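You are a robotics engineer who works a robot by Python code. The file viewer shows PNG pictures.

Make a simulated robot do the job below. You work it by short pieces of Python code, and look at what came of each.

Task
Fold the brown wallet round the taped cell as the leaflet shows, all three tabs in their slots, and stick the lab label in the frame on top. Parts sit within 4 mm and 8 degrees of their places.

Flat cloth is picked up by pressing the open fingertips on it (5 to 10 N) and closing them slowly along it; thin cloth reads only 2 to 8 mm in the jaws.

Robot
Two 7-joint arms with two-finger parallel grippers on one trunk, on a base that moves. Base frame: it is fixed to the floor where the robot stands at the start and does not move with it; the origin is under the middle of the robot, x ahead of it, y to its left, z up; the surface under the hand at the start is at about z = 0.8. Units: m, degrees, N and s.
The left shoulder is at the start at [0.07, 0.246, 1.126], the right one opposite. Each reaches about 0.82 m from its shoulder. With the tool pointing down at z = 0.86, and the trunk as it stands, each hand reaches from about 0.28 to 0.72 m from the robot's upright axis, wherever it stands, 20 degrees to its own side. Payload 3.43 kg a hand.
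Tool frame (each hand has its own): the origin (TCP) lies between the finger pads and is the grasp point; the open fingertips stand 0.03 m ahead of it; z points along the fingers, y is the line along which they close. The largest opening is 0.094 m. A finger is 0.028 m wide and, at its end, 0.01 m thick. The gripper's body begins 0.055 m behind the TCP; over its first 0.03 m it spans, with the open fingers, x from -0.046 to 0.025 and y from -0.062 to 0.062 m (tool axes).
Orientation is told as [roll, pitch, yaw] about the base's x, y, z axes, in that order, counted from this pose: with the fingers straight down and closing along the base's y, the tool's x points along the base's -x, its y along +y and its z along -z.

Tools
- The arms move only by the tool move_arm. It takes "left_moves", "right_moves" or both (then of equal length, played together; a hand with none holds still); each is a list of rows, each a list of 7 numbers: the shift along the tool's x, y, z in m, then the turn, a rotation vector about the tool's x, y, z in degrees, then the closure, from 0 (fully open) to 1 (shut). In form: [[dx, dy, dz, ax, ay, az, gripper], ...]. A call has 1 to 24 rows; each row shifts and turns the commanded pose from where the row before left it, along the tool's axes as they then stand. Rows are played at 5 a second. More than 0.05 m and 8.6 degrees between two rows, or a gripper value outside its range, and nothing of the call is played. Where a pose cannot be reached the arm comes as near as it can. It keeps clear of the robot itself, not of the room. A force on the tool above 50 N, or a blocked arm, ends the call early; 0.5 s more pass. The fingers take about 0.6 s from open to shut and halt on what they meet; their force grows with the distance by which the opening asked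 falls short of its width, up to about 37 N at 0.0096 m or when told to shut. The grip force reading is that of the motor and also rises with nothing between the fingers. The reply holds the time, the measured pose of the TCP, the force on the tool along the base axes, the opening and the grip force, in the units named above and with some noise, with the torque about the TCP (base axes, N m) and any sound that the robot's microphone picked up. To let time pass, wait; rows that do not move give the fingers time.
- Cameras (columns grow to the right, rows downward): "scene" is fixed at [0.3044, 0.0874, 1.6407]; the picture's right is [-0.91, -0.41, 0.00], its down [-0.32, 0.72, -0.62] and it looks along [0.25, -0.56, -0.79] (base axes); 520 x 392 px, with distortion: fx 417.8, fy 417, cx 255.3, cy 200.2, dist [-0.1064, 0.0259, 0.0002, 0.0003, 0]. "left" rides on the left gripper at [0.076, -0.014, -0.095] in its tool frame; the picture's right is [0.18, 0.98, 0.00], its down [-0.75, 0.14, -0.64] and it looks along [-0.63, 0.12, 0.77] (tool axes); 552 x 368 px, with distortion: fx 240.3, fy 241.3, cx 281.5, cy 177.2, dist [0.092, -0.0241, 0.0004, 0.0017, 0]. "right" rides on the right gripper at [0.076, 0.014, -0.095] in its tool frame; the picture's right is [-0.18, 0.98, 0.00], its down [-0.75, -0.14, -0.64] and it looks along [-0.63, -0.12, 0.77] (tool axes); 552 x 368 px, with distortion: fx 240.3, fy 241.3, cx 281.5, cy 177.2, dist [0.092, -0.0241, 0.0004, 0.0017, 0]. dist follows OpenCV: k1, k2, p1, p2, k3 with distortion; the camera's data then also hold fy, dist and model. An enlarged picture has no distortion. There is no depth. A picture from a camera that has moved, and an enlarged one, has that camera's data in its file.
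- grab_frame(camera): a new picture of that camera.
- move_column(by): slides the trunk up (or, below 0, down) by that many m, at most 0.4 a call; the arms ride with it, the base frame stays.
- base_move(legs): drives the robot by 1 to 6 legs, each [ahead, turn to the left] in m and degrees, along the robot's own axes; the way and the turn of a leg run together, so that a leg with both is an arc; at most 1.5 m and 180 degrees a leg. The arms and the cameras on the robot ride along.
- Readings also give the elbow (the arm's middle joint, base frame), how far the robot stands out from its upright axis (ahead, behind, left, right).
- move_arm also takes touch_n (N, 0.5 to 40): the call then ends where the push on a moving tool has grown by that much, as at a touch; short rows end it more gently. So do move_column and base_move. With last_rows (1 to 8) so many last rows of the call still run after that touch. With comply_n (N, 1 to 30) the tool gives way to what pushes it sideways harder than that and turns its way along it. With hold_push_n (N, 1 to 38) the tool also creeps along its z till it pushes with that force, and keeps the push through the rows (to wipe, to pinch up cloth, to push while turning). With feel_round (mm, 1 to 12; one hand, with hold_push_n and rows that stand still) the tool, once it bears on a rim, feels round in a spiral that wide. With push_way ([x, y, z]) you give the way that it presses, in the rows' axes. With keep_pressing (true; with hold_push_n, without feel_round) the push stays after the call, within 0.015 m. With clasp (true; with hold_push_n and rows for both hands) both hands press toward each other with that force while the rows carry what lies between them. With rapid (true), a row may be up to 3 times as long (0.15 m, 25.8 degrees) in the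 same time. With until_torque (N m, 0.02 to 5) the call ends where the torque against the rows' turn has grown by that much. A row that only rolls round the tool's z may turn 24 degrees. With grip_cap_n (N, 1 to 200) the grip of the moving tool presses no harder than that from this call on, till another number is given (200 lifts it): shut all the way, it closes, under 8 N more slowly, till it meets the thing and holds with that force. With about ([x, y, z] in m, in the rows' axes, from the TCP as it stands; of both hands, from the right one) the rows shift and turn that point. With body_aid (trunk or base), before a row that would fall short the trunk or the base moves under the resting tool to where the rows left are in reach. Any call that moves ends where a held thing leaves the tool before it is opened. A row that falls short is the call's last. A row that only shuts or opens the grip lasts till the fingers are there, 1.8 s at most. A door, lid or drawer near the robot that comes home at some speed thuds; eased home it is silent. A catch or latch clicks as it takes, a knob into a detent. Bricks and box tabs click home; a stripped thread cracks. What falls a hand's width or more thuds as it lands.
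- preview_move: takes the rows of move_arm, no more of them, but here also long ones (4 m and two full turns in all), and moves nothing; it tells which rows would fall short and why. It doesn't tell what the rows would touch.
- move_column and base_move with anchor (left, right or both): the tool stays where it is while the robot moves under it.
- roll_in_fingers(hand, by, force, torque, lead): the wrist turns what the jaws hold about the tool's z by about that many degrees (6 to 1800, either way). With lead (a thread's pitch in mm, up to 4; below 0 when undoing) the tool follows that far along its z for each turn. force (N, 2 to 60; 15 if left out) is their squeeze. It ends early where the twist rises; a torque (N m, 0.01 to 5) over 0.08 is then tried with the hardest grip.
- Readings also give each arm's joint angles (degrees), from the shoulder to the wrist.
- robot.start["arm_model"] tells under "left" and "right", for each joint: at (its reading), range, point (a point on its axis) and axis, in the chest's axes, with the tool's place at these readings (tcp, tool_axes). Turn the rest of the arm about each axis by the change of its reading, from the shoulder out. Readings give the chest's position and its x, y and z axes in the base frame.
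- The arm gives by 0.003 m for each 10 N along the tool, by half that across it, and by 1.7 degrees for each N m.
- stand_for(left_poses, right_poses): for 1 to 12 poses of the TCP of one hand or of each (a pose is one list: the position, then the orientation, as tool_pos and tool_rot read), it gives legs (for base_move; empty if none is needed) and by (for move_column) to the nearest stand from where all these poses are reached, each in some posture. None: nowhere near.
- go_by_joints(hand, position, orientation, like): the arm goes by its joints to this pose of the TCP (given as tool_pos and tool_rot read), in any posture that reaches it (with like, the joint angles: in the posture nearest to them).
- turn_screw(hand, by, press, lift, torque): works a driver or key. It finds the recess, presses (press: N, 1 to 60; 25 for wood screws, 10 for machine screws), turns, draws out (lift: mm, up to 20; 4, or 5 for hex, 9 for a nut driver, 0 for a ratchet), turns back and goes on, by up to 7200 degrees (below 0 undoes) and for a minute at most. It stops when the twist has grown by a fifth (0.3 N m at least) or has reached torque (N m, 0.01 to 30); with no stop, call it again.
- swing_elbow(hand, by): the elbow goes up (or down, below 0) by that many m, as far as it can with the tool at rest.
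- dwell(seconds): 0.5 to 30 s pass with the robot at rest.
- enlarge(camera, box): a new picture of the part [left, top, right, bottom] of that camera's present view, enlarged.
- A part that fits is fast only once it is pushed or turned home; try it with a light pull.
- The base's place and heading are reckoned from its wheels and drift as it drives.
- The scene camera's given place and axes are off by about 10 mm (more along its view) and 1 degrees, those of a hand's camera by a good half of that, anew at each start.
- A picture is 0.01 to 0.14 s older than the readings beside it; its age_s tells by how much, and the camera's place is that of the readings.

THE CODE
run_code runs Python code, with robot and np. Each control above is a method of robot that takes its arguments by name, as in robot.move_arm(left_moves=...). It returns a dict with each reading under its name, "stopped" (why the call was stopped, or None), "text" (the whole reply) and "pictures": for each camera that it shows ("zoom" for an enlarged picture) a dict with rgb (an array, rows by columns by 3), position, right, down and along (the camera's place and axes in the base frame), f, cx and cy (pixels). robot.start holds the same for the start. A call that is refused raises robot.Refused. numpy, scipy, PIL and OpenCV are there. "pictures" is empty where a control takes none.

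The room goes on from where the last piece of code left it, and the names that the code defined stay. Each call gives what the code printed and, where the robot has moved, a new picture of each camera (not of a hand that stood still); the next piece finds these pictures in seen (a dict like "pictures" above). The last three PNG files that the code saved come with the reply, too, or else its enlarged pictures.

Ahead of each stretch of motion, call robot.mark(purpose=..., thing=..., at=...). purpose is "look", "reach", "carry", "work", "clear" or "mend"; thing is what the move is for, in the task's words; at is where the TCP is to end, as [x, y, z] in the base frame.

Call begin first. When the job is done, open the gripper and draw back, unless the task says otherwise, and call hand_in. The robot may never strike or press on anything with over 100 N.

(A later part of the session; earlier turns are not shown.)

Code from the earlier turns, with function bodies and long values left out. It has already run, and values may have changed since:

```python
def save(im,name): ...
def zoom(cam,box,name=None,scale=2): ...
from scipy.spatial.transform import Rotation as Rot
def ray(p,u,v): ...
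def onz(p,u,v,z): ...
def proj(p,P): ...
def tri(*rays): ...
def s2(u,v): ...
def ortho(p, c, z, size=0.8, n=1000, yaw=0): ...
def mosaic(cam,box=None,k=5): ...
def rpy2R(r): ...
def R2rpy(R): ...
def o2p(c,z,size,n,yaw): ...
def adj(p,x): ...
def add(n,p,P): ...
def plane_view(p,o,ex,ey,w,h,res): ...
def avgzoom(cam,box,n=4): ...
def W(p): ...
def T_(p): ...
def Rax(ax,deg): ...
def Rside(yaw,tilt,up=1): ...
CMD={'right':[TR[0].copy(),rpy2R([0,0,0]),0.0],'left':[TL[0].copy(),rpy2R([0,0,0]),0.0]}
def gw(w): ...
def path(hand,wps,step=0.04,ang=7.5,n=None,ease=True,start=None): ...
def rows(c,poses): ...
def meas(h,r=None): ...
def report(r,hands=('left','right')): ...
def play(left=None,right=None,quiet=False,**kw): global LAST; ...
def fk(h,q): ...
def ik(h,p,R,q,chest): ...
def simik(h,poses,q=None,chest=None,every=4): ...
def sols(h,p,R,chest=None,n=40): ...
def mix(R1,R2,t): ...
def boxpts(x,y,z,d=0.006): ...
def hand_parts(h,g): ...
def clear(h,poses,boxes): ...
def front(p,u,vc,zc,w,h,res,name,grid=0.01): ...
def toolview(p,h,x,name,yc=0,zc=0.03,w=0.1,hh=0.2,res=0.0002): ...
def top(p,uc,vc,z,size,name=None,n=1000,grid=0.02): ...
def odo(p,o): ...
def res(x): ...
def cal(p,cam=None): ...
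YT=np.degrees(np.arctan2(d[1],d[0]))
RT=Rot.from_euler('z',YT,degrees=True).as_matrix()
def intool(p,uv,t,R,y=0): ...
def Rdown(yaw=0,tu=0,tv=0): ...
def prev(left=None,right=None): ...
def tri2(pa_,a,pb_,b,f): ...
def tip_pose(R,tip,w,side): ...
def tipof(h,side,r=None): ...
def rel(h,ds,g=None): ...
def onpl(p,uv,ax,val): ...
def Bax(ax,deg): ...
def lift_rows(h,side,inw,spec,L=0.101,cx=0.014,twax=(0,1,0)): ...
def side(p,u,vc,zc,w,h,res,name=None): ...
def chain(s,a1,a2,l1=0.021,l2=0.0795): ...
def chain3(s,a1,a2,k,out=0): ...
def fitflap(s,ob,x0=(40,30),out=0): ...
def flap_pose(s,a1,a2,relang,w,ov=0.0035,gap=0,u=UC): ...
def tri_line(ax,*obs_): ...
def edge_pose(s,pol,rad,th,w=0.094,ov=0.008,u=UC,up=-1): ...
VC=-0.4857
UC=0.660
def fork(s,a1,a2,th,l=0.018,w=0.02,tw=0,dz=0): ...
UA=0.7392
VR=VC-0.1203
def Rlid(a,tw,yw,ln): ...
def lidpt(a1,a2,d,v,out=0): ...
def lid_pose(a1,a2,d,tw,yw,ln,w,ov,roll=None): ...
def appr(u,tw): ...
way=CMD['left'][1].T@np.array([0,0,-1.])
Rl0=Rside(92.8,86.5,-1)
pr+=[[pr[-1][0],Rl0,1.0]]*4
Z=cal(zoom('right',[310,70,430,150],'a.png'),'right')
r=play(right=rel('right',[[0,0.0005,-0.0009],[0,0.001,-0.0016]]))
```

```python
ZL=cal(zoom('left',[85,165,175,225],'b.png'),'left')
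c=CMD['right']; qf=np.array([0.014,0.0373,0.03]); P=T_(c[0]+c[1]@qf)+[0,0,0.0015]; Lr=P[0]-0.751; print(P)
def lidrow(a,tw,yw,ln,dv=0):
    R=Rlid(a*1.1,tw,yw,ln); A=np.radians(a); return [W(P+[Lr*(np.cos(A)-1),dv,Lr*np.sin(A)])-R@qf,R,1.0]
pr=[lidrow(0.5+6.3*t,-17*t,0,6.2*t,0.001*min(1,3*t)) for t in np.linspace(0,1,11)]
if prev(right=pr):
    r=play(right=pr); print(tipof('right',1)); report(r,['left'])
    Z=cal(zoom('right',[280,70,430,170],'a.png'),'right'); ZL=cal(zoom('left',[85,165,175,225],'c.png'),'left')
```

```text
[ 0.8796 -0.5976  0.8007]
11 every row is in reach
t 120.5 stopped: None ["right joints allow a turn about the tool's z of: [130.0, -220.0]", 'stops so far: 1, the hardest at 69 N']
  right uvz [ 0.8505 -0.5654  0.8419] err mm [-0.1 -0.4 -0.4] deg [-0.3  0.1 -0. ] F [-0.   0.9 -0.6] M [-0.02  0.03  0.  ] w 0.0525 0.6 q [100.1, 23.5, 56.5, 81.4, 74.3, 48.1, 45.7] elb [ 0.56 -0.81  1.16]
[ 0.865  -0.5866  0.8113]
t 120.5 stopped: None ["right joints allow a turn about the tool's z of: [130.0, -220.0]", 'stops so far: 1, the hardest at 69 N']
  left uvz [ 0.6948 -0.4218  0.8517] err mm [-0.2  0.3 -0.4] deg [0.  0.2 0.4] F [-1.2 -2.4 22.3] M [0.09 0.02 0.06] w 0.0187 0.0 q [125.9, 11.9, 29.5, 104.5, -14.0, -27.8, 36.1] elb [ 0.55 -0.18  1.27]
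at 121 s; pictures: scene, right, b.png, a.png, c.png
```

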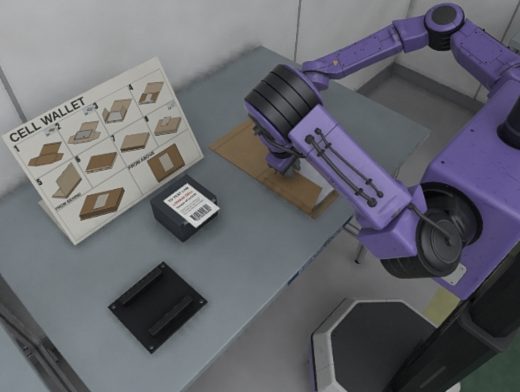

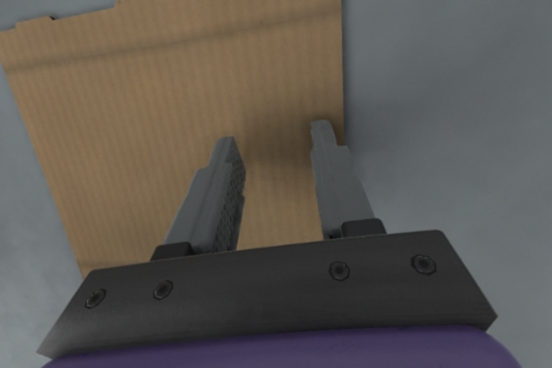

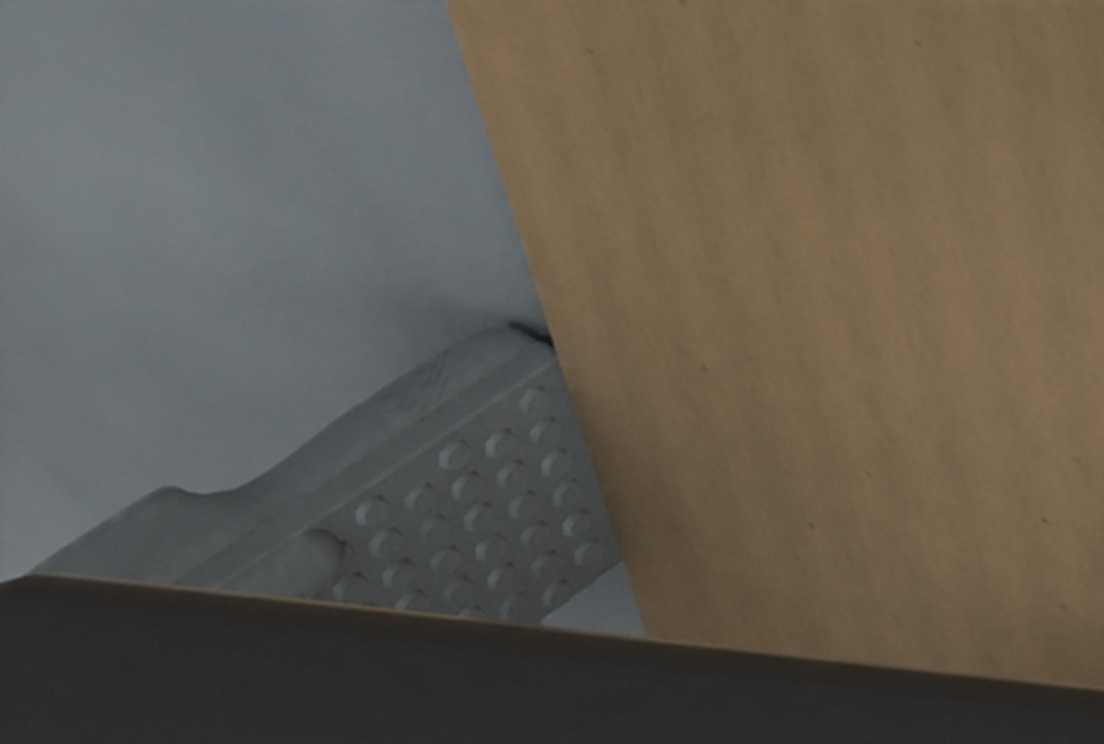

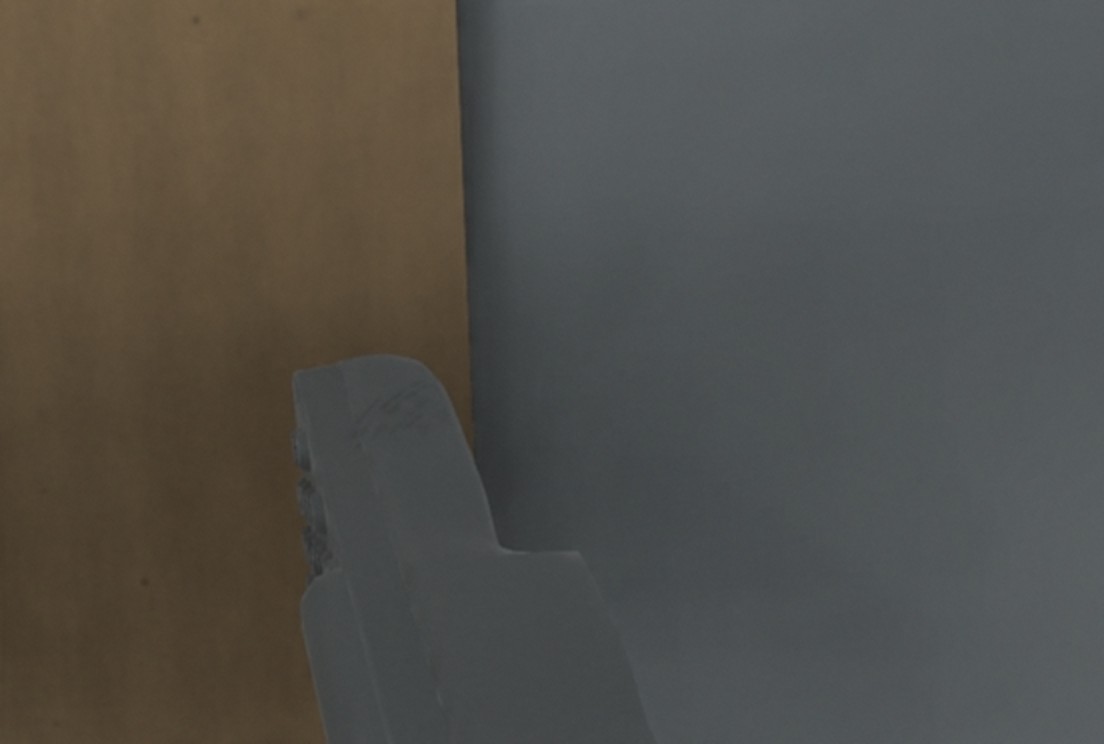

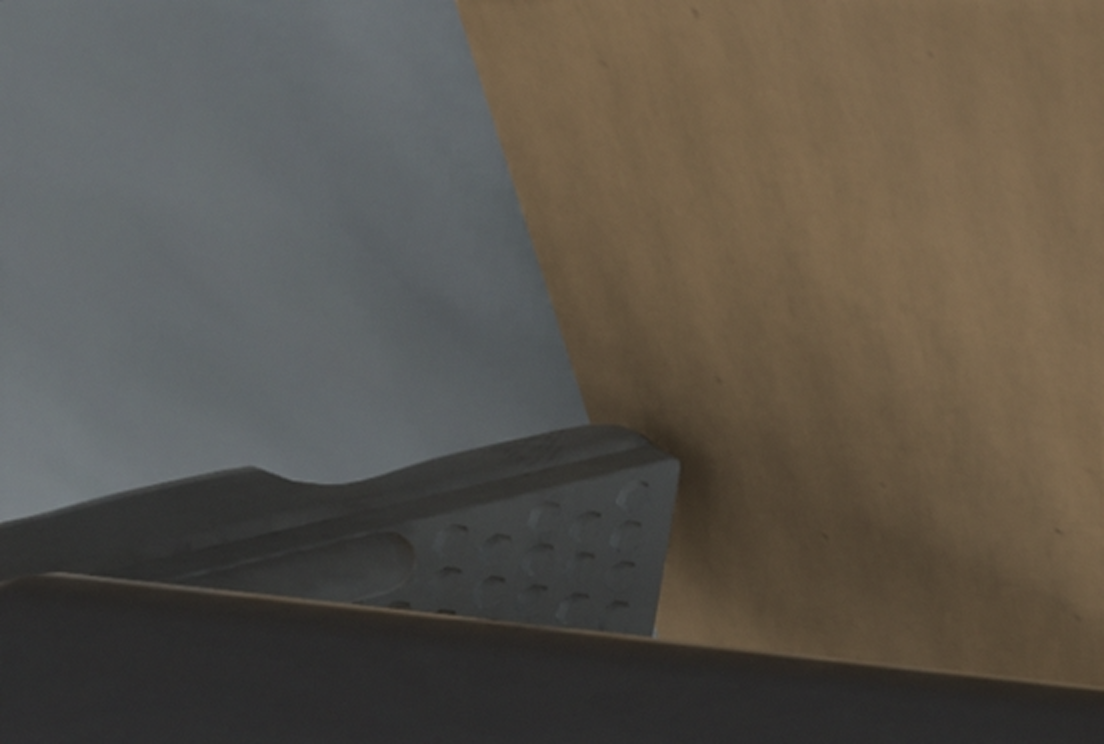

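```python
MS10=mosaic('scene',[200,100,345,230]); top(cal(MS10),0.76,-0.47,0.803,0.44,'a.png',grid=0.02)
print(onpl(Z,s2(457,5),2,0.803),onpl(Z,s2(471,440),2,0.803),onpl(ZL,s2(459,5),2,0.803),onpl(ZL,s2(588,420),2,0.803))
ZL=cal(zoom('left',[0,0,330,220],'b.png'),'left')
```

```text
[ 0.9042 -0.5978  0.803 ] [ 0.8715 -0.5982  0.803 ] [ 0.8106 -0.5995  0.803 ] [ 0.8617 -0.5991  0.803 ]
at 123 s; pictures: a.png, b.png
```

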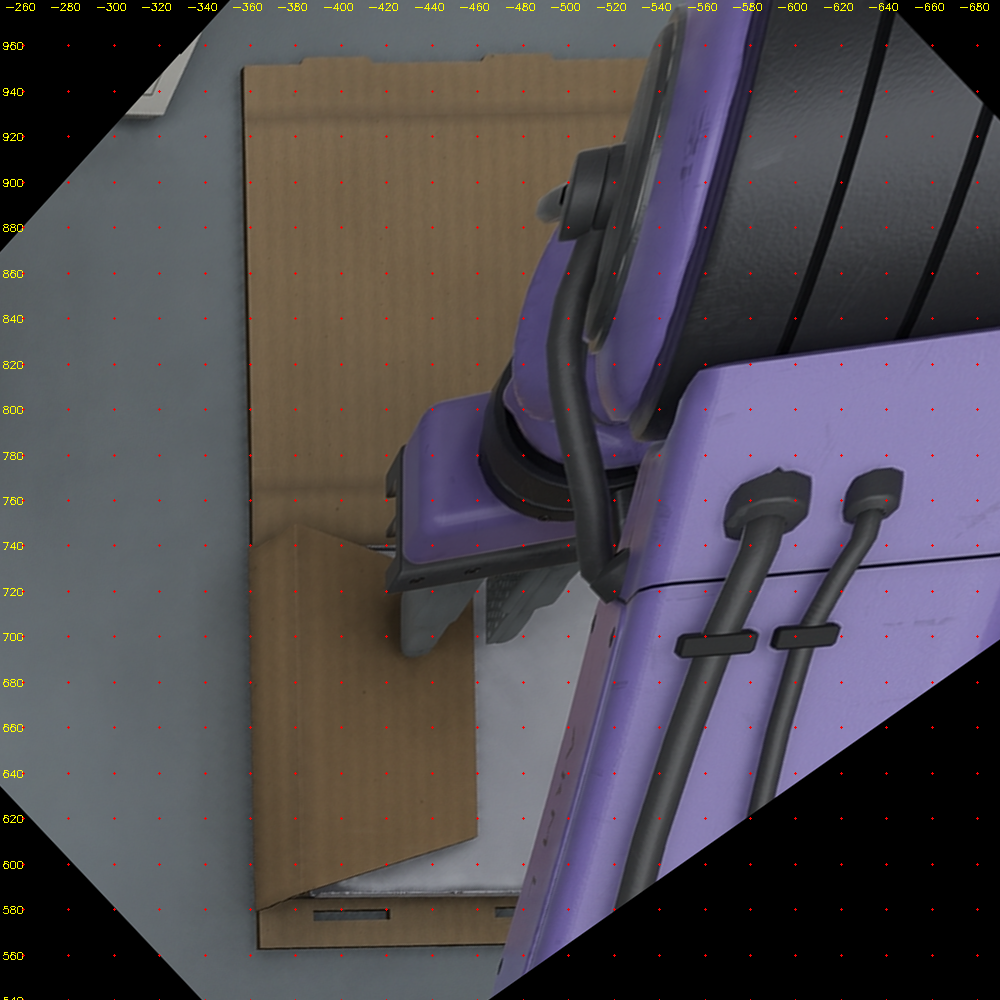

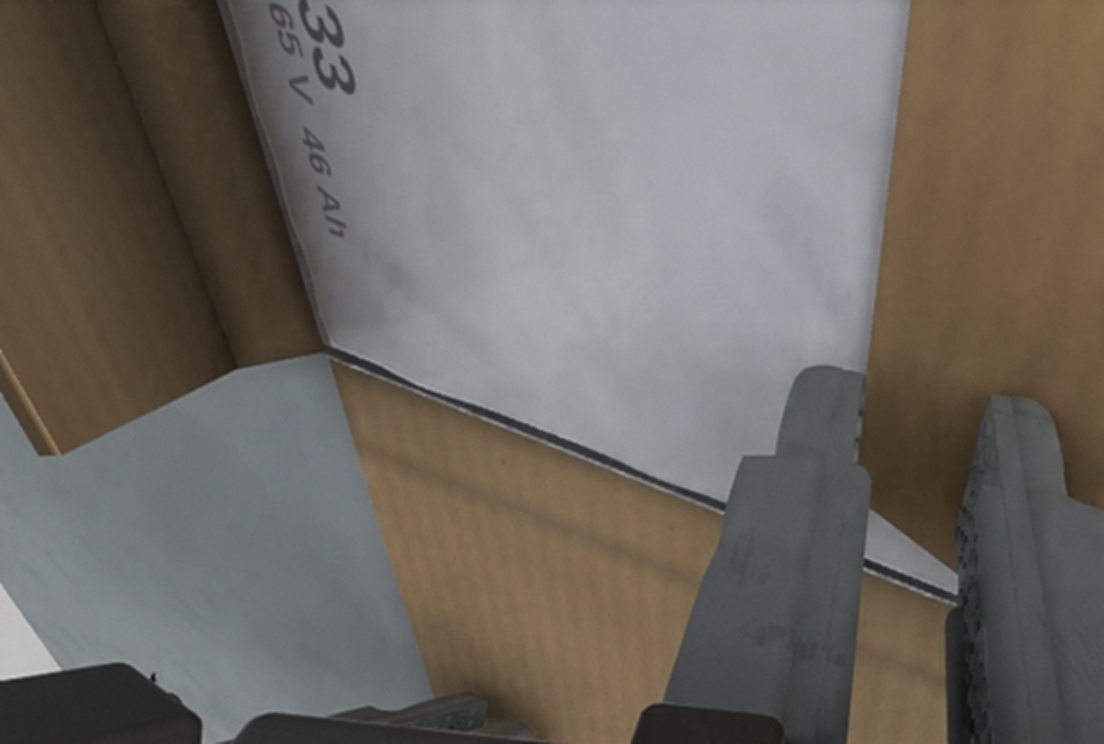

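```python
def setframe(FL,dyaw):
    global YT,RT,UF,VL,VC,VR,UC,UA
    FL=W(FL); YT+=dyaw; RT=Rot.from_euler('z',YT,degrees=True).as_matrix(); UF,VL=T_(FL)[:2]; VC=VL-0.1203; VR=VL-0.2406; UC=UF+0.0953; UA=UF+0.176; print('frame',YT,UF,UC,UA,VL,VC,VR)
setframe([0.5633,-0.3640,0.803],0.93)
af=fitflap(-1,[(ZL,'tf',s2(62,454)),(ZL,'hf',s2(239,367))],(70,60))
print(onpl(ZL,s2(62,454),0,UF+0.1495),onpl(ZL,s2(239,367),0,UF+0.174))
CMD['left'][0],CMD['left'][1]=meas('left')
way=CMD['left'][1].T@np.array([0,0,-1.])
robot.mark(purpose='clear',thing='left side flap of the wallet',at=list(CMD['left'][0]+[0,0,0.015]))
r=play([CMD['left']],hold_push_n=2,push_way=[float(x) for x in way])
r=play(rel('left',[[0,0,0.005],[0,0,0.014]]))
```

```text
frame -18.344377794647613 0.5573177679536675 0.6526177679536675 0.7333177679536675 -0.373094888095699 -0.49339488809569904 -0.613694888095699
angles [46.6009 85.7251] res [-0.  -1.1 -6.8 -0.2] (array([-0.6281,  0.8183]), array([-0.5746,  0.877 ]))
[ 0.7068 -0.5636  0.8813] [ 0.7313 -0.6149  0.8228]
t 124.3 stopped: None ["left joints allow a turn about the tool's z of: [250.0, -190.0]", 'stops so far: 1, the hardest at 69 N']
  left uvz [ 0.689  -0.435   0.8535] err mm [0. 0. 0.] deg [0. 0. 0.] F [-0.7 -3.7 12.3] M [-0.04  0.04  0.03] w 0.0192 0.0 q [126.1, 12.0, 29.6, 104.6, -13.8, -28.2, 36.1] elb [ 0.54 -0.18  1.27]
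t 125.2 stopped: None ["left joints allow a turn about the tool's z of: [250.0, -180.0]", 'stops so far: 1, the hardest at 69 N']
  left uvz [ 0.6886 -0.4333  0.8618] err mm [-0.5  1.7 -5.7] deg [0.  0.4 0. ] F [ 0.3 -0.5  0.1] M [ 0.02 -0.   -0.02] w 0.0203 0.0 q [127.6, 12.4, 29.7, 105.2, -13.1, -29.6, 36.6] elb [ 0.54 -0.18  1.28]
at 125 s; pictures: scene, right, left
```

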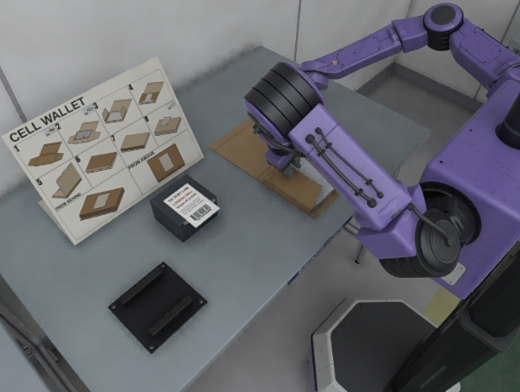

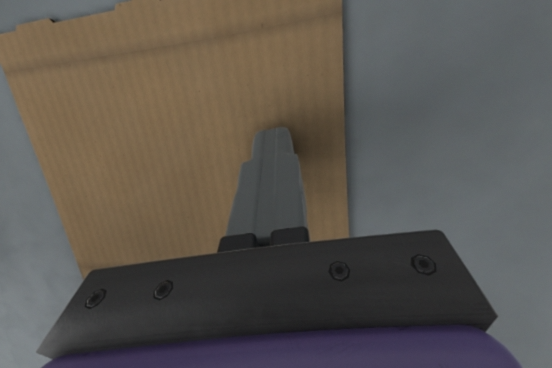

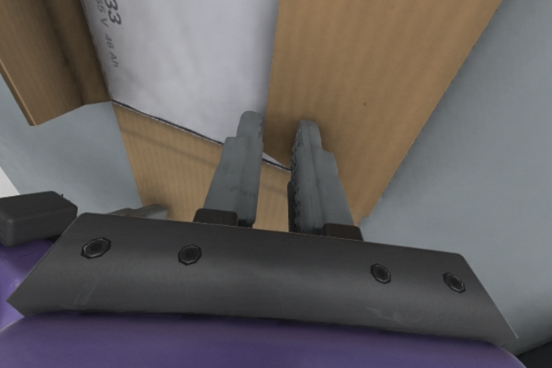

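```python
CMD['left'][0],CMD['left'][1]=meas('left')
def mid_pose(R,tip,w): return [W(tip)-R@np.array([0,0,0.03]),R,gw(w)]
Rpl=Rside(-90,49,-1); ax=RT.T@Rpl[:,2]; ft=np.array([UC+0.005,-0.5647,0.8823])
pl=path('left',[mid_pose(Rside(-90,64,-1),[0.682,-0.465,0.866],0.02),mid_pose(Rside(-90,53,-1),[0.665,-0.525,0.905],0.024),mid_pose(Rpl,ft-0.012*ax,0.024),mid_pose(Rpl,ft+0.008*ax,0.024)],step=0.02)
Rsc=Rside(75,28,-1)
pr=rel('right',[[0,-0.003,0.006]],g=gw(0.008))
pr+=path('right',[tip_pose(mix(CMD['right'][1],Rsc,0.55),[0.857,VR-0.010,0.822],0.04,1),tip_pose(Rsc,[0.855,VR-0.013,0.8125],0.04,1)],step=0.02,start=pr[-1])
clear('right',pr,{'table':([0.5,-0.87,0.76],[1.15,0.23,0.8]),'lid':([0.73,VR,0.8],[0.95,VL,0.803])})
robot.mark(purpose='mend',thing='lid of the wallet',at=list(pr[-1][0]))
pl=[CMD['left']]*2+pl
if prev(pl,pr): r=play(pl,pr,grip_cap_n=200); print(tipof('left',1),tipof('right',1))
ZL=cal(zoom('left',[170,10,410,170],'a.png'),'left'); ZR=cal(zoom('right',[230,60,410,180],'b.png'),'right')
```

```text
{'table': (0.0037, 'f+', 10), 'lid': (0.0105, 'f+', 0)}
12 every row is in reach
t 128.7 stopped: None ["left joints allow a turn about the tool's z of: [260.0, -200.0]", "right joints allow a turn about the tool's z of: [200.0, -160.0]", 'stops so far: 1, the hardest at 69 N']
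  left uvz [ 0.6563 -0.5495  0.8982] err mm [-1.3  0.8 -0.7] deg [ 0.  -0.3  0.1] F [0.7 0.  0.4] M [0.01 0.   0.01] w 0.0234 0.0 q [120.7, 13.2, 43.7, 106.5, -10.1, -15.8, 31.5] elb [ 0.55 -0.18  1.25]
  right uvz [ 0.8495 -0.6416  0.844 ] err mm [-1.1  1.6 -0.2] deg [0.  0.1 0.1] F [ 0.4  0.  -0.8] M [ 0.01 -0.01  0.03] w 0.0398 0.1 q [68.3, 38.5, 93.6, 58.8, 131.2, 61.8, -17.5] elb [ 0.5  -0.88  1.04]
[ 0.6565 -0.5603  0.8679] [ 0.8539 -0.6251  0.8123]
at 129 s; pictures: scene, right, left, a.png, b.png
```

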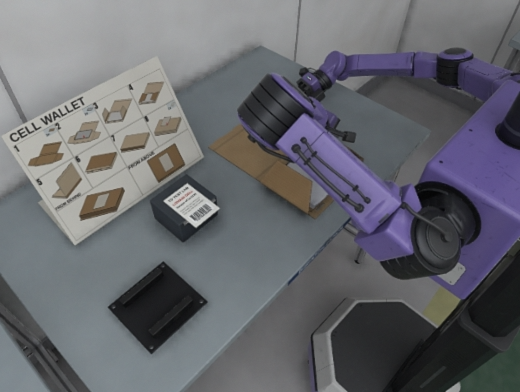

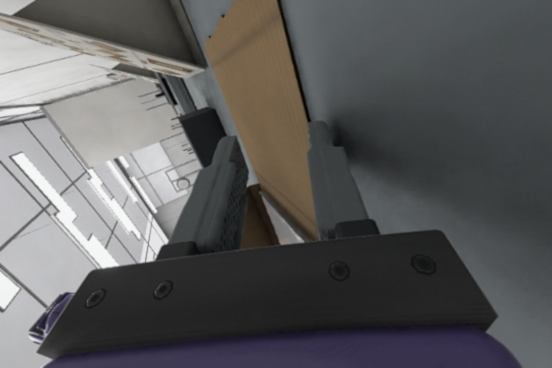

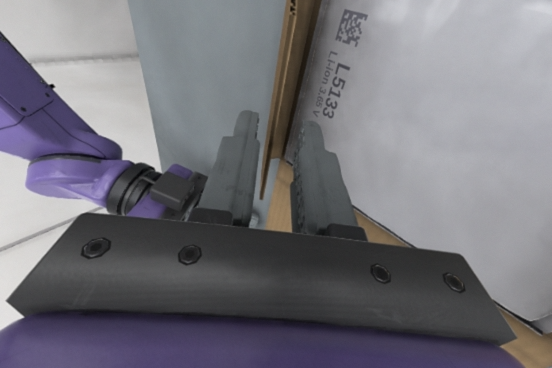

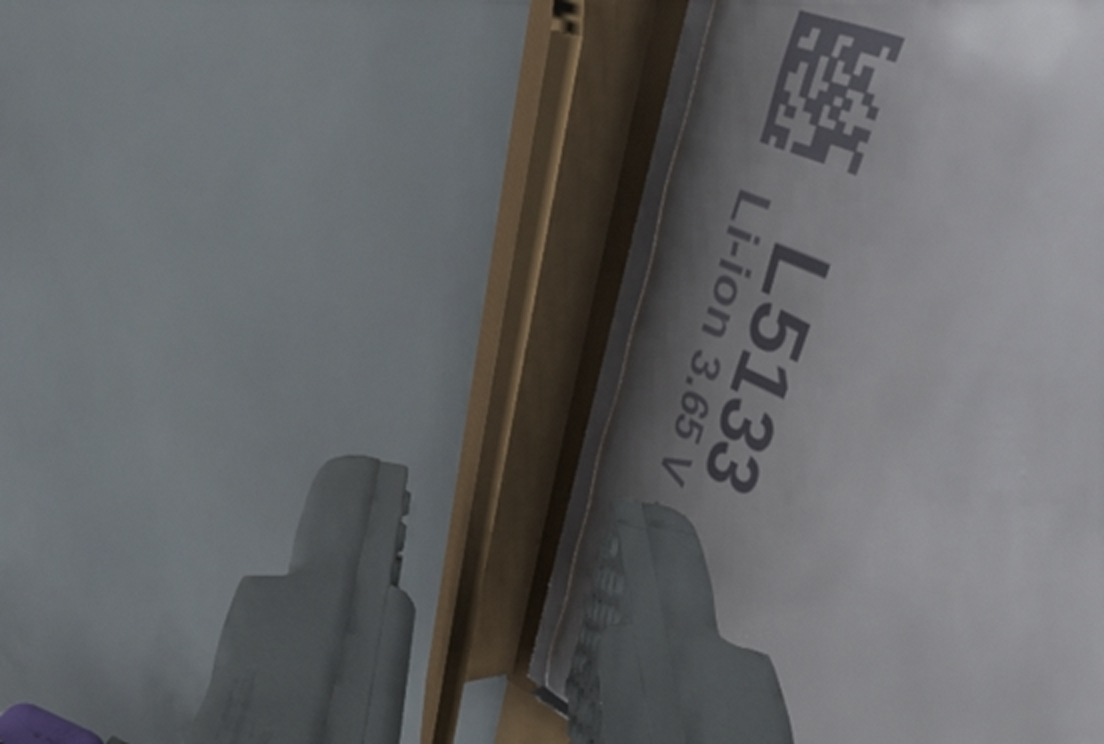

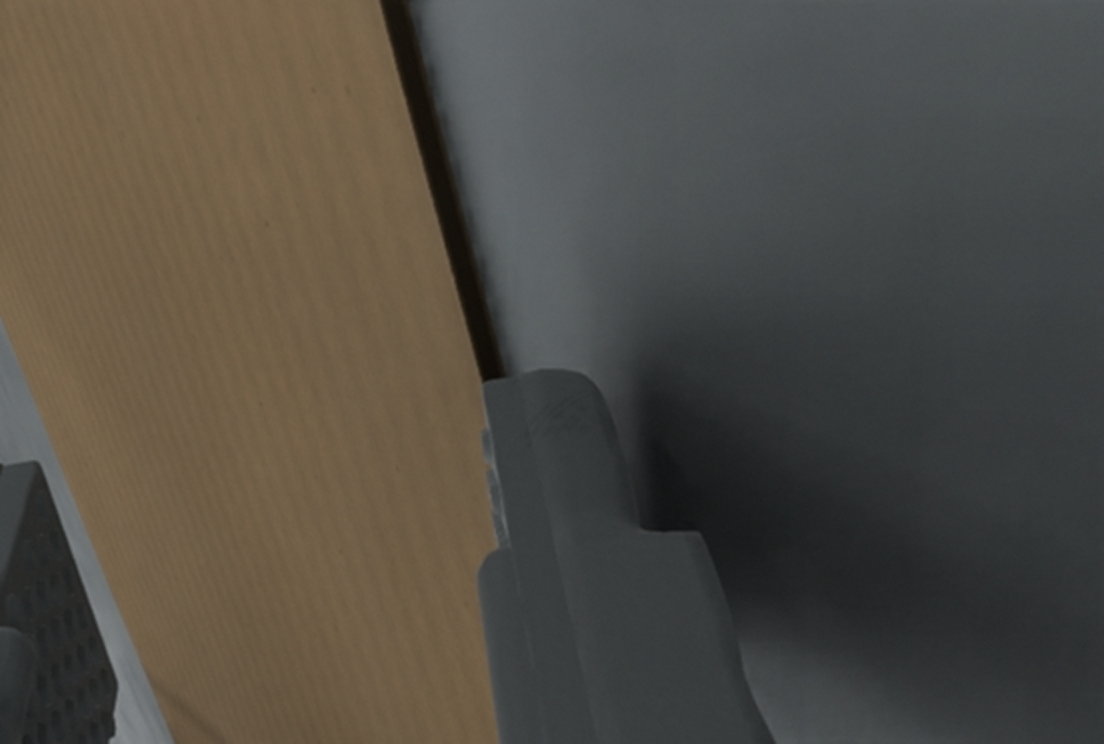

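```python
pg=ft+0.025*ax
pl=[mid_pose(Rpl,ft+0.017*ax,0.02),mid_pose(Rpl,pg,0.014),mid_pose(Rpl,pg,0.0)]
pl+=[mid_pose(Rpl,pg+[0,dv,dz],0.0) for dv,dz in [(0.001,0.002),(0.0015,0.006),(0.002,0.011),(0.002,0.016),(0.002,0.019)]]
robot.mark(purpose='mend',thing='right side flap of the wallet',at=list(pl[-1][0]))
r=play(pl,grip_cap_n=20)
ZR=cal(zoom('right',[200,30,410,170],'b.png'),'right')
```

```text
t 131.5 stopped: None ["left joints allow a turn about the tool's z of: [260.0, -200.0]", 'stops so far: 1, the hardest at 69 N']
  left uvz [ 0.6575 -0.5594  0.9035] err mm [-0.1  0.  -1.6] deg [ 0.3 -0.3  0.3] F [-0.4 -0.  -5. ] M [ 0.19 -0.06  0.1 ] w 0.0018 19.4 q [121.6, 11.4, 44.1, 105.5, -9.0, -16.3, 32.8] elb [ 0.55 -0.19  1.26]
at 132 s; pictures: scene, left, b.png
```

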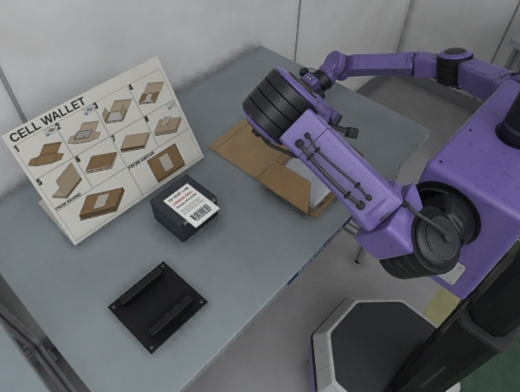

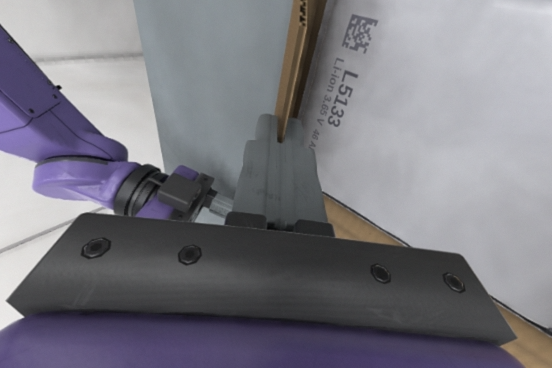

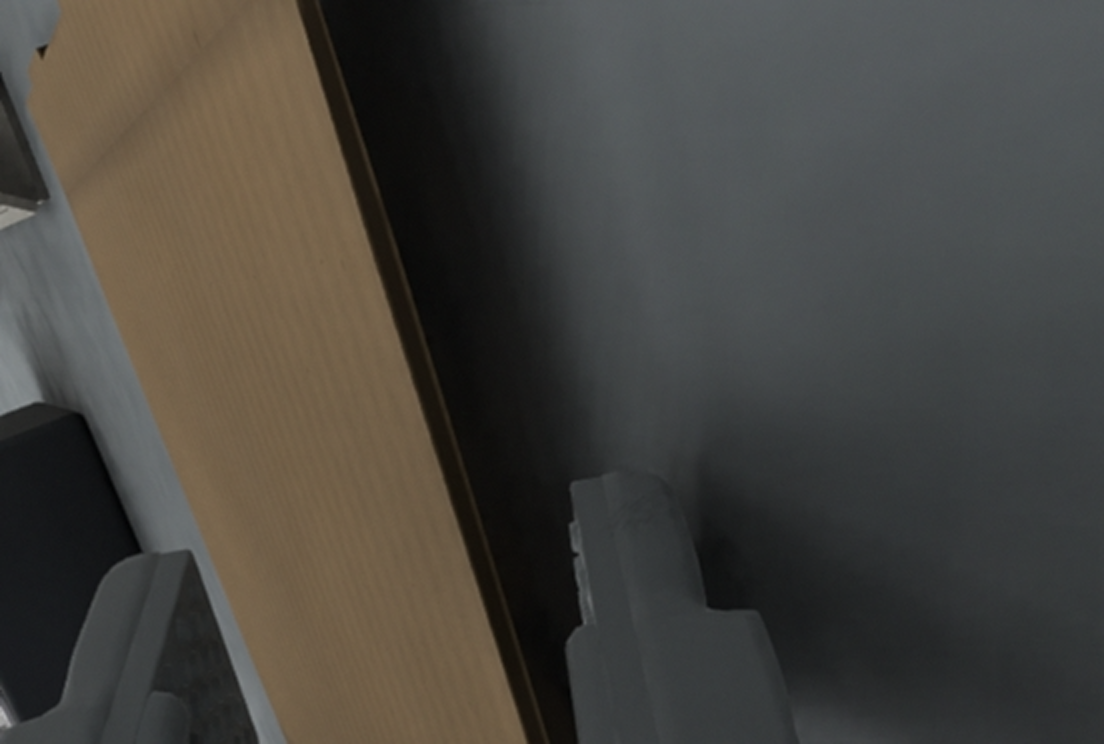

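```python
e=onpl(ZR,s2(478,500),1,VR+0.001); print(e)
if e[2]>0.814:
    pr=[tip_pose(Rsc,[0.855,VR+dv,z],0.04,1) for dv,z in [(-0.008,.8115),(0.002,.8113),(0.012,.8125),(0.02,.815),(0.022,.819),(0.022,.822),(0.022,.824),(0.022,.825)]]
    pl=[CMD['left']]*3+[mid_pose(Rpl,pg+[0,0.002,dz],0.0) for dz in (0.015,0.009,0.004,0.001,0.0)]
    robot.mark(purpose='work',thing='lid of the wallet',at=list(pr[-1][0]))
    r=play(pl,pr)
ZR=cal(zoom('right',[200,30,410,170],'b.png'),'right')
```

```text
[ 0.866  -0.6127  0.8156]
t 133.5 stopped: None ["left joints allow a turn about the tool's z of: [260.0, -200.0]", "right joints allow a turn about the tool's z of: [190.0, -160.0]", 'stops so far: 1, the hardest at 69 N']
  left uvz [ 0.6593 -0.5575  0.8869] err mm [1.7 1.9 0.8] deg [-0.5 -0.1  0.3] F [-0.1  0.1  0.1] M [-0.01 -0.09  0.35] w 0.0018 19.6 q [118.2, 11.7, 44.1, 104.4, -10.0, -14.9, 30.6] elb [ 0.56 -0.19  1.24]
  right uvz [ 0.8511 -0.6082  0.8566] err mm [ 0.5  0.1 -0.1] deg [0.  0.1 0.1] F [-0.7 -0.5 -0.6] M [-0.03 -0.02  0.01] w 0.0405 0.9 q [69.7, 37.1, 93.1, 62.4, 130.5, 57.2, -11.7] elb [ 0.5  -0.87  1.04]
at 133 s; pictures: scene, right, left, b.png
```

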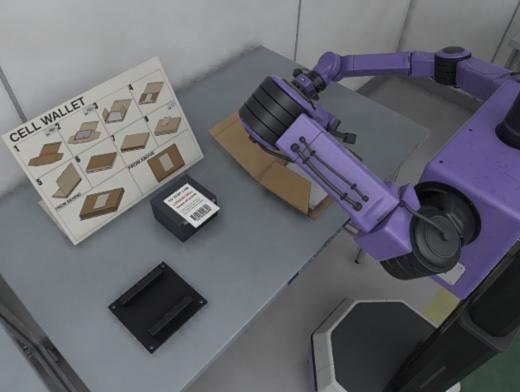

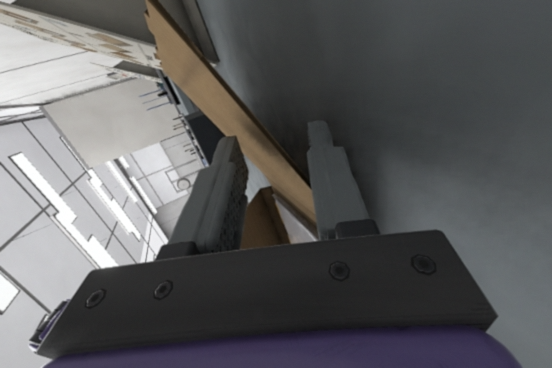

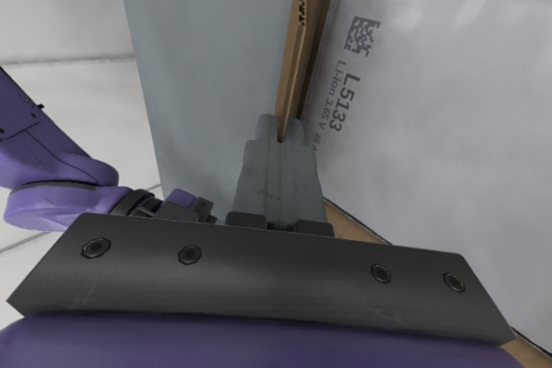

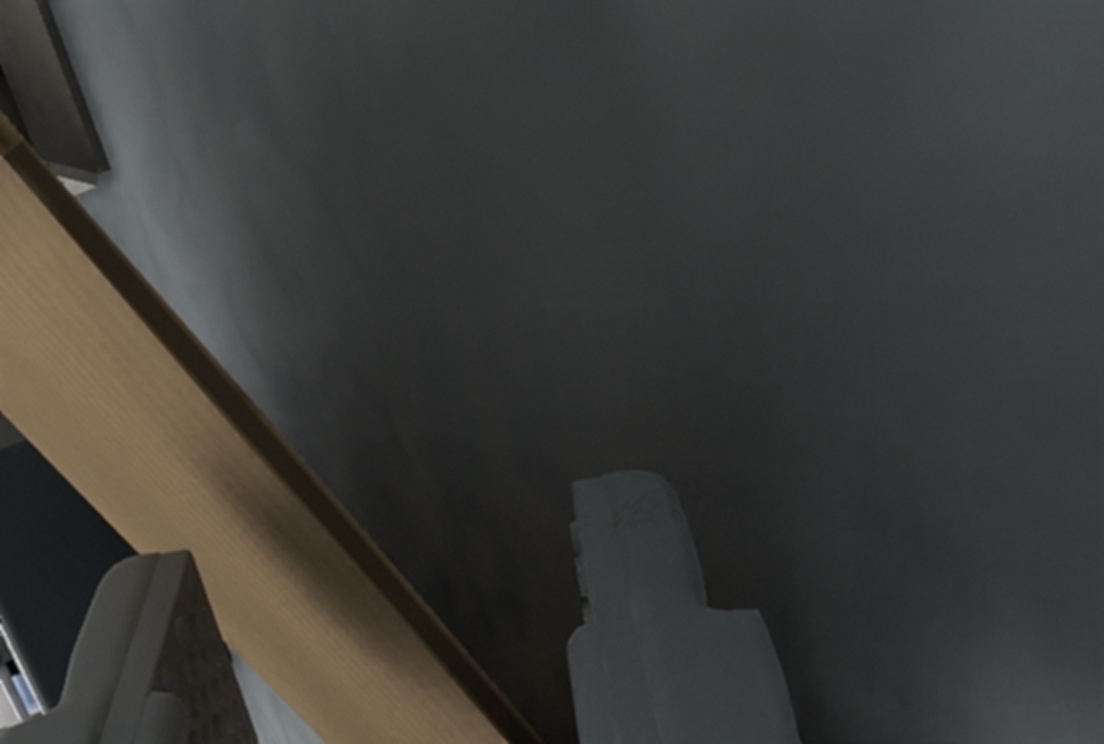

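```python
MS11=mosaic('scene',[255,160,345,228],k=6); top(cal(MS11),0.61,-0.43,0.803,0.16,'a.png',grid=0.01)
ZL=cal(zoom('left',[250,0,430,120],'b.png'),'left')
Rl0=Rside(90,87,-1)
def lidpt(a1,a2,d,v,out=0):
    a=np.radians(a1); b=np.radians(a1+a2)
    return np.array([UA+0.0258*np.cos(a)+d*np.cos(b)+out*np.sin(b),v,0.8015+0.0258*np.sin(a)+d*np.sin(b)-out*np.cos(b)])
def lid_pose(a1,a2,d,tw,ln,w,ov=0.024,shut=False):
    R=Rlid(a1+a2,tw,0,ln); return [W(lidpt(a1,a2,d,VR,0.0015))-R@[0,w/2,0.03-ov],R,1.0 if shut else gw(w)]
D=0.13
pb=path('right',[lid_pose(25,15,0.11,-12,72,.03),lid_pose(60,20,D,0,87,.014),lid_pose(90,20,D,5,87,.003),lid_pose(35,100,D,10,87,.003),lid_pose(65,95,D,12,87,.003)])
simik('right',pb,every=3); prev(right=pb)
```

```text
2 [ 58.  39. 110.  66. 125.  56. -27.] 0.0 elb [ 0.48 -0.88  1.  ] wr [ 0.79 -0.78  0.93]
5 [ 49.  39. 121.  69. 132.  57. -54.] 0.0 elb [ 0.46 -0.88  0.98] wr [ 0.77 -0.79  0.91]
8 [ 47.  40. 124.  69. 135.  67. -80.] 0.0 elb [ 0.45 -0.89  0.98] wr [ 0.77 -0.8   0.91]
11 [  50.   45.  122.   75.  135.   77. -100.] 0.0 elb [ 0.45 -0.9   0.99] wr [ 0.77 -0.81  0.95]
14 [  47.   53.  121.   88.  136.   74. -119.] 0.0 elb [ 0.42 -0.93  1.  ] wr [ 0.73 -0.81  0.96]
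17 [  41.   62.  123.  102.  138.   64. -137.] 0.0 elb [ 0.38 -0.96  1.02] wr [ 0.67 -0.81  0.96]
20 [  28.   64.  130.  107.  137.   57. -160.] 0.0 elb [ 0.35 -0.97  1.01] wr [ 0.64 -0.81  0.93]
23 [   2.   59.  147.  111.  128.   56. -172.] 0.073 elb [ 0.3  -0.95  0.96] wr [ 0.58 -0.79  0.87]
24 [  -1.   59.  147.  112.  128.   56. -172.] 0.104 elb [ 0.29 -0.95  0.96] wr [ 0.56 -0.79  0.86]
25 right hand would fall short: row 23, 24 (row 23: joint 3, 7 at its end (1 is at the shoulder); short by 0.014 m and 6.0 degrees; another posture of the arm reaches the last pose; with body_aid the robot looks for a place from which the rows are in reach)
at 133 s; pictures: scene, a.png, b.png
```

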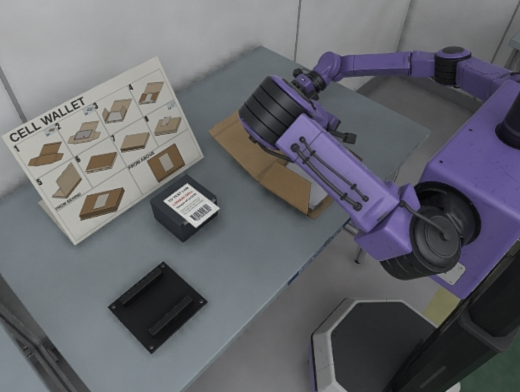

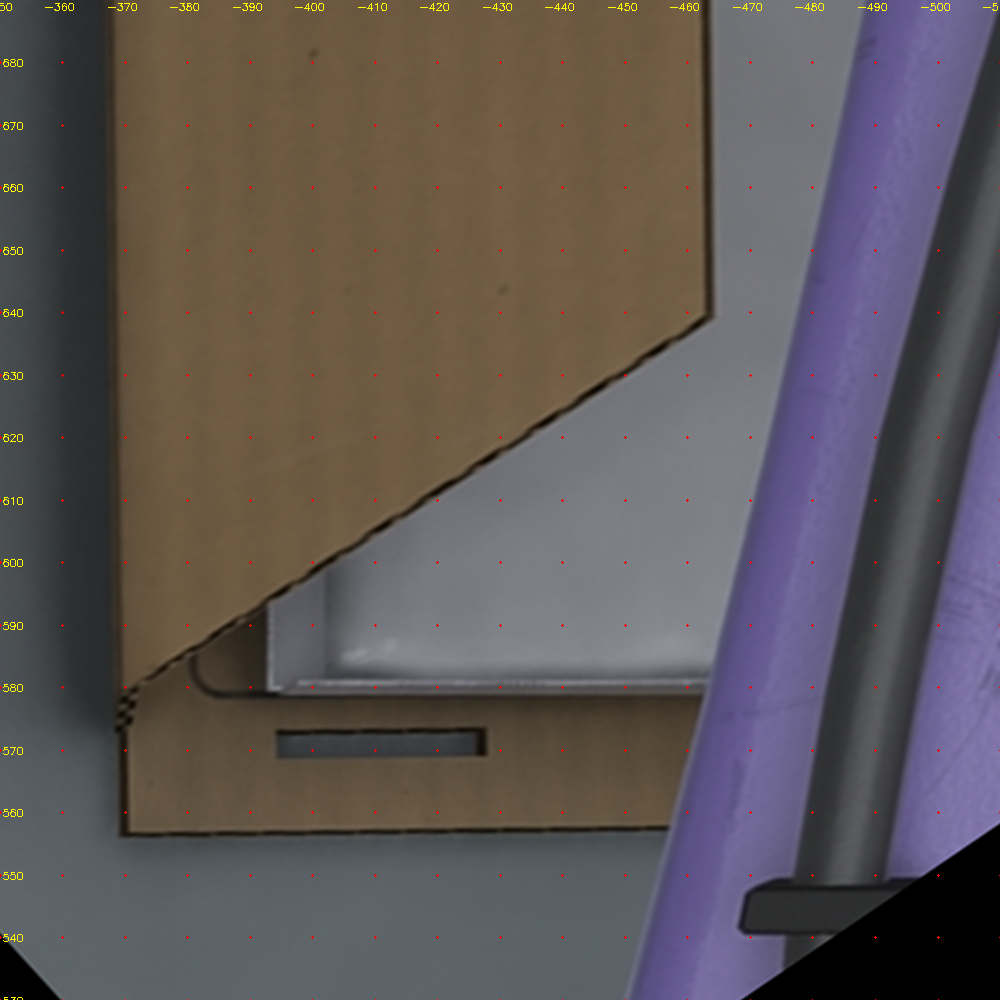

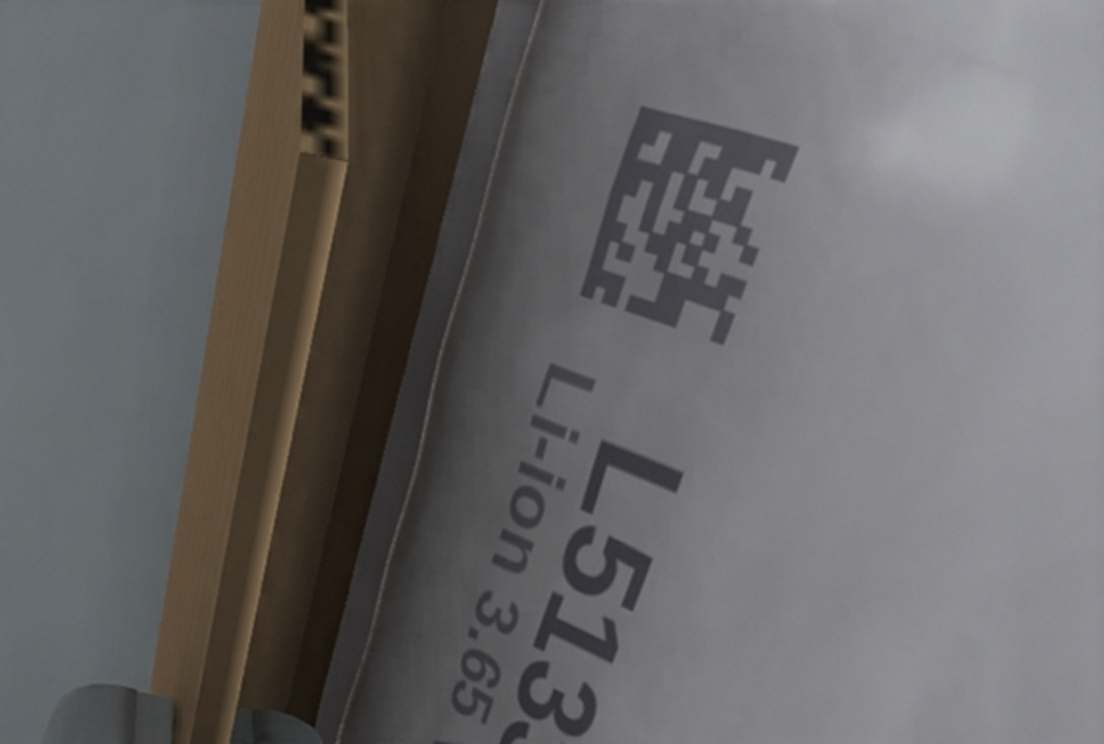

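```python
setframe([0.5572,-0.3705,0.803],0.6)
t,R=meas('left'); tipc=onpl(ZL,s2(323,157),0,UF+0.041); print('flap tip',tipc,R.T@(W(tipc)-t))
h2=T_(t+R@[0,0,0.03+0.0543]); d=h2[1:]-[VR,0.8015]; a1=np.degrees(np.arctan2(d[1],-d[0])); print(h2,np.linalg.norm(d),a1)
Rpl=Rside(-90,49,-1); c0=CMD['left'][0]
def dcirc(a,r=0.021): return np.array([0,-r*(np.cos(np.radians(a))-np.cos(np.radians(a1))),r*(np.sin(np.radians(a))-np.sin(np.radians(a1)))])
pl=[[t+W(dcirc(a)),Rpl,1.0] for a in (a1-8,a1-22,55,38,22,10,6)]
robot.mark(purpose='work',thing='right side flap of the wallet',at=list(pl[-1][0]))
if prev(pl) and 70<a1<110: r=play(pl,grip_cap_n=8,touch_n=10)
ZL=cal(zoom('left',[170,20,470,220],'b.png'),'left')
```

```text
frame -17.744377794647612 0.5532896523553944 0.6485896523553945 0.7292896523553944 -0.3763145633594945 -0.4966145633594945 -0.6169145633594945
flap tip [ 0.5943 -0.5642  0.8904] [ 0.0591 -0.0024 -0.0027]
[ 0.6533 -0.6203  0.8238] 0.02251494512648994 81.42271879147907
7 every row is in reach
t 135.3 stopped: None ["left joints allow a turn about the tool's z of: [260.0, -200.0]", 'stops so far: 1, the hardest at 69 N']
  left uvz [ 0.653  -0.5804  0.8696] err mm [-0.4  1.8  1.3] deg [-0.2  0.  -0.3] F [-2.9  2.8  1.9] M [0.1  0.03 0.1 ] w 0.0026 8.1 q [115.2, 8.4, 44.2, 101.2, -10.0, -13.6, 30.3] elb [ 0.57 -0.21  1.23]
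at 135 s; pictures: scene, left, b.png
```

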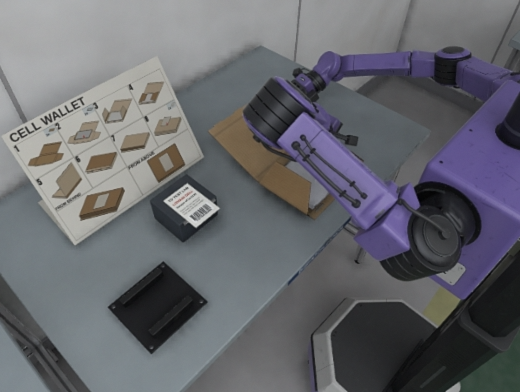

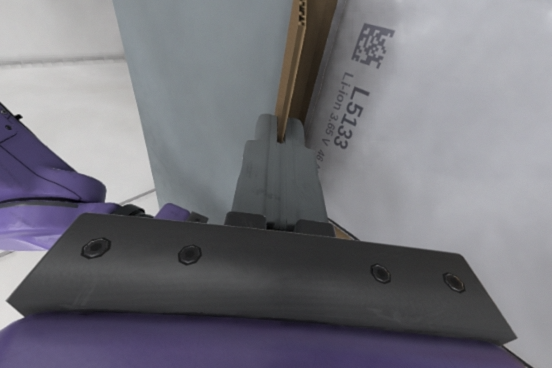

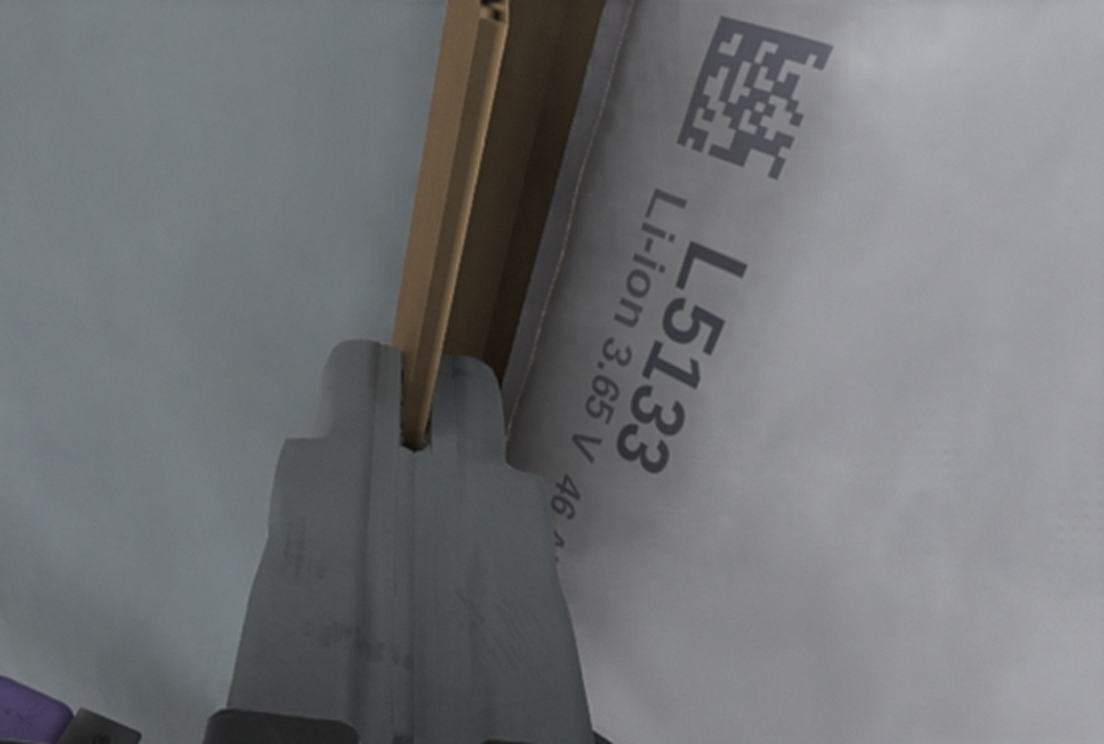

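```python
ax=RT.T@Rpl[:,2]; tp=T_(t+R@[0,0,0.03])
pl=[[t+W(dcirc(35)),Rpl,1.0],[t+W(dcirc(65)),Rpl,gw(0.01)],[t+W(dcirc(72)),Rpl,gw(0.026)]]
def cor_pose(R,p,w=0.004): return [W(p)-R@np.array([0.014,0,0.03]),R,gw(w)]
Rh=Bax([0,1,0],-35)@Rside(-90,75,-1); uh=UF+0.066
pl+=path('left',[mid_pose(Rpl,tp-0.036*ax,0.026),cor_pose(mix(Rpl,Rh,0.55),[uh+.01,-0.45,0.918]),cor_pose(Rh,[uh,VL-0.003,0.908]),cor_pose(Rh,[uh,VL+0.002,0.88]),cor_pose(Rh,[uh,VL-0.028,0.866]),cor_pose(Rh,[uh,VL-0.048,0.848]),cor_pose(Rh,[uh,VL-0.055,0.828])],step=0.022,start=pl[-1])
pr=path('right',[lid_pose(25,15,0.105,-12,72,.03),lid_pose(62,20,D,0,87,.016)],n=14)
pr=[CMD['right']]*(len(pl)-14)+pr
robot.mark(purpose='work',thing='lid of the wallet',at=list(pr[-1][0]))
if prev(pl,pr): r=play(pl,pr,grip_cap_n=200)
ZS=cal(zoom('scene',[240,100,380,230],'a.png'),'scene')
```

```text
20 left hand would fall short: row 14 (row 14: joint 4 at its end (1 is at the shoulder); short by 0.013 m and 5.0 degrees; another posture of the arm reaches the last pose; with body_aid the robot looks for a place from which the rows are in reach)
at 135 s; pictures: scene, a.png
```

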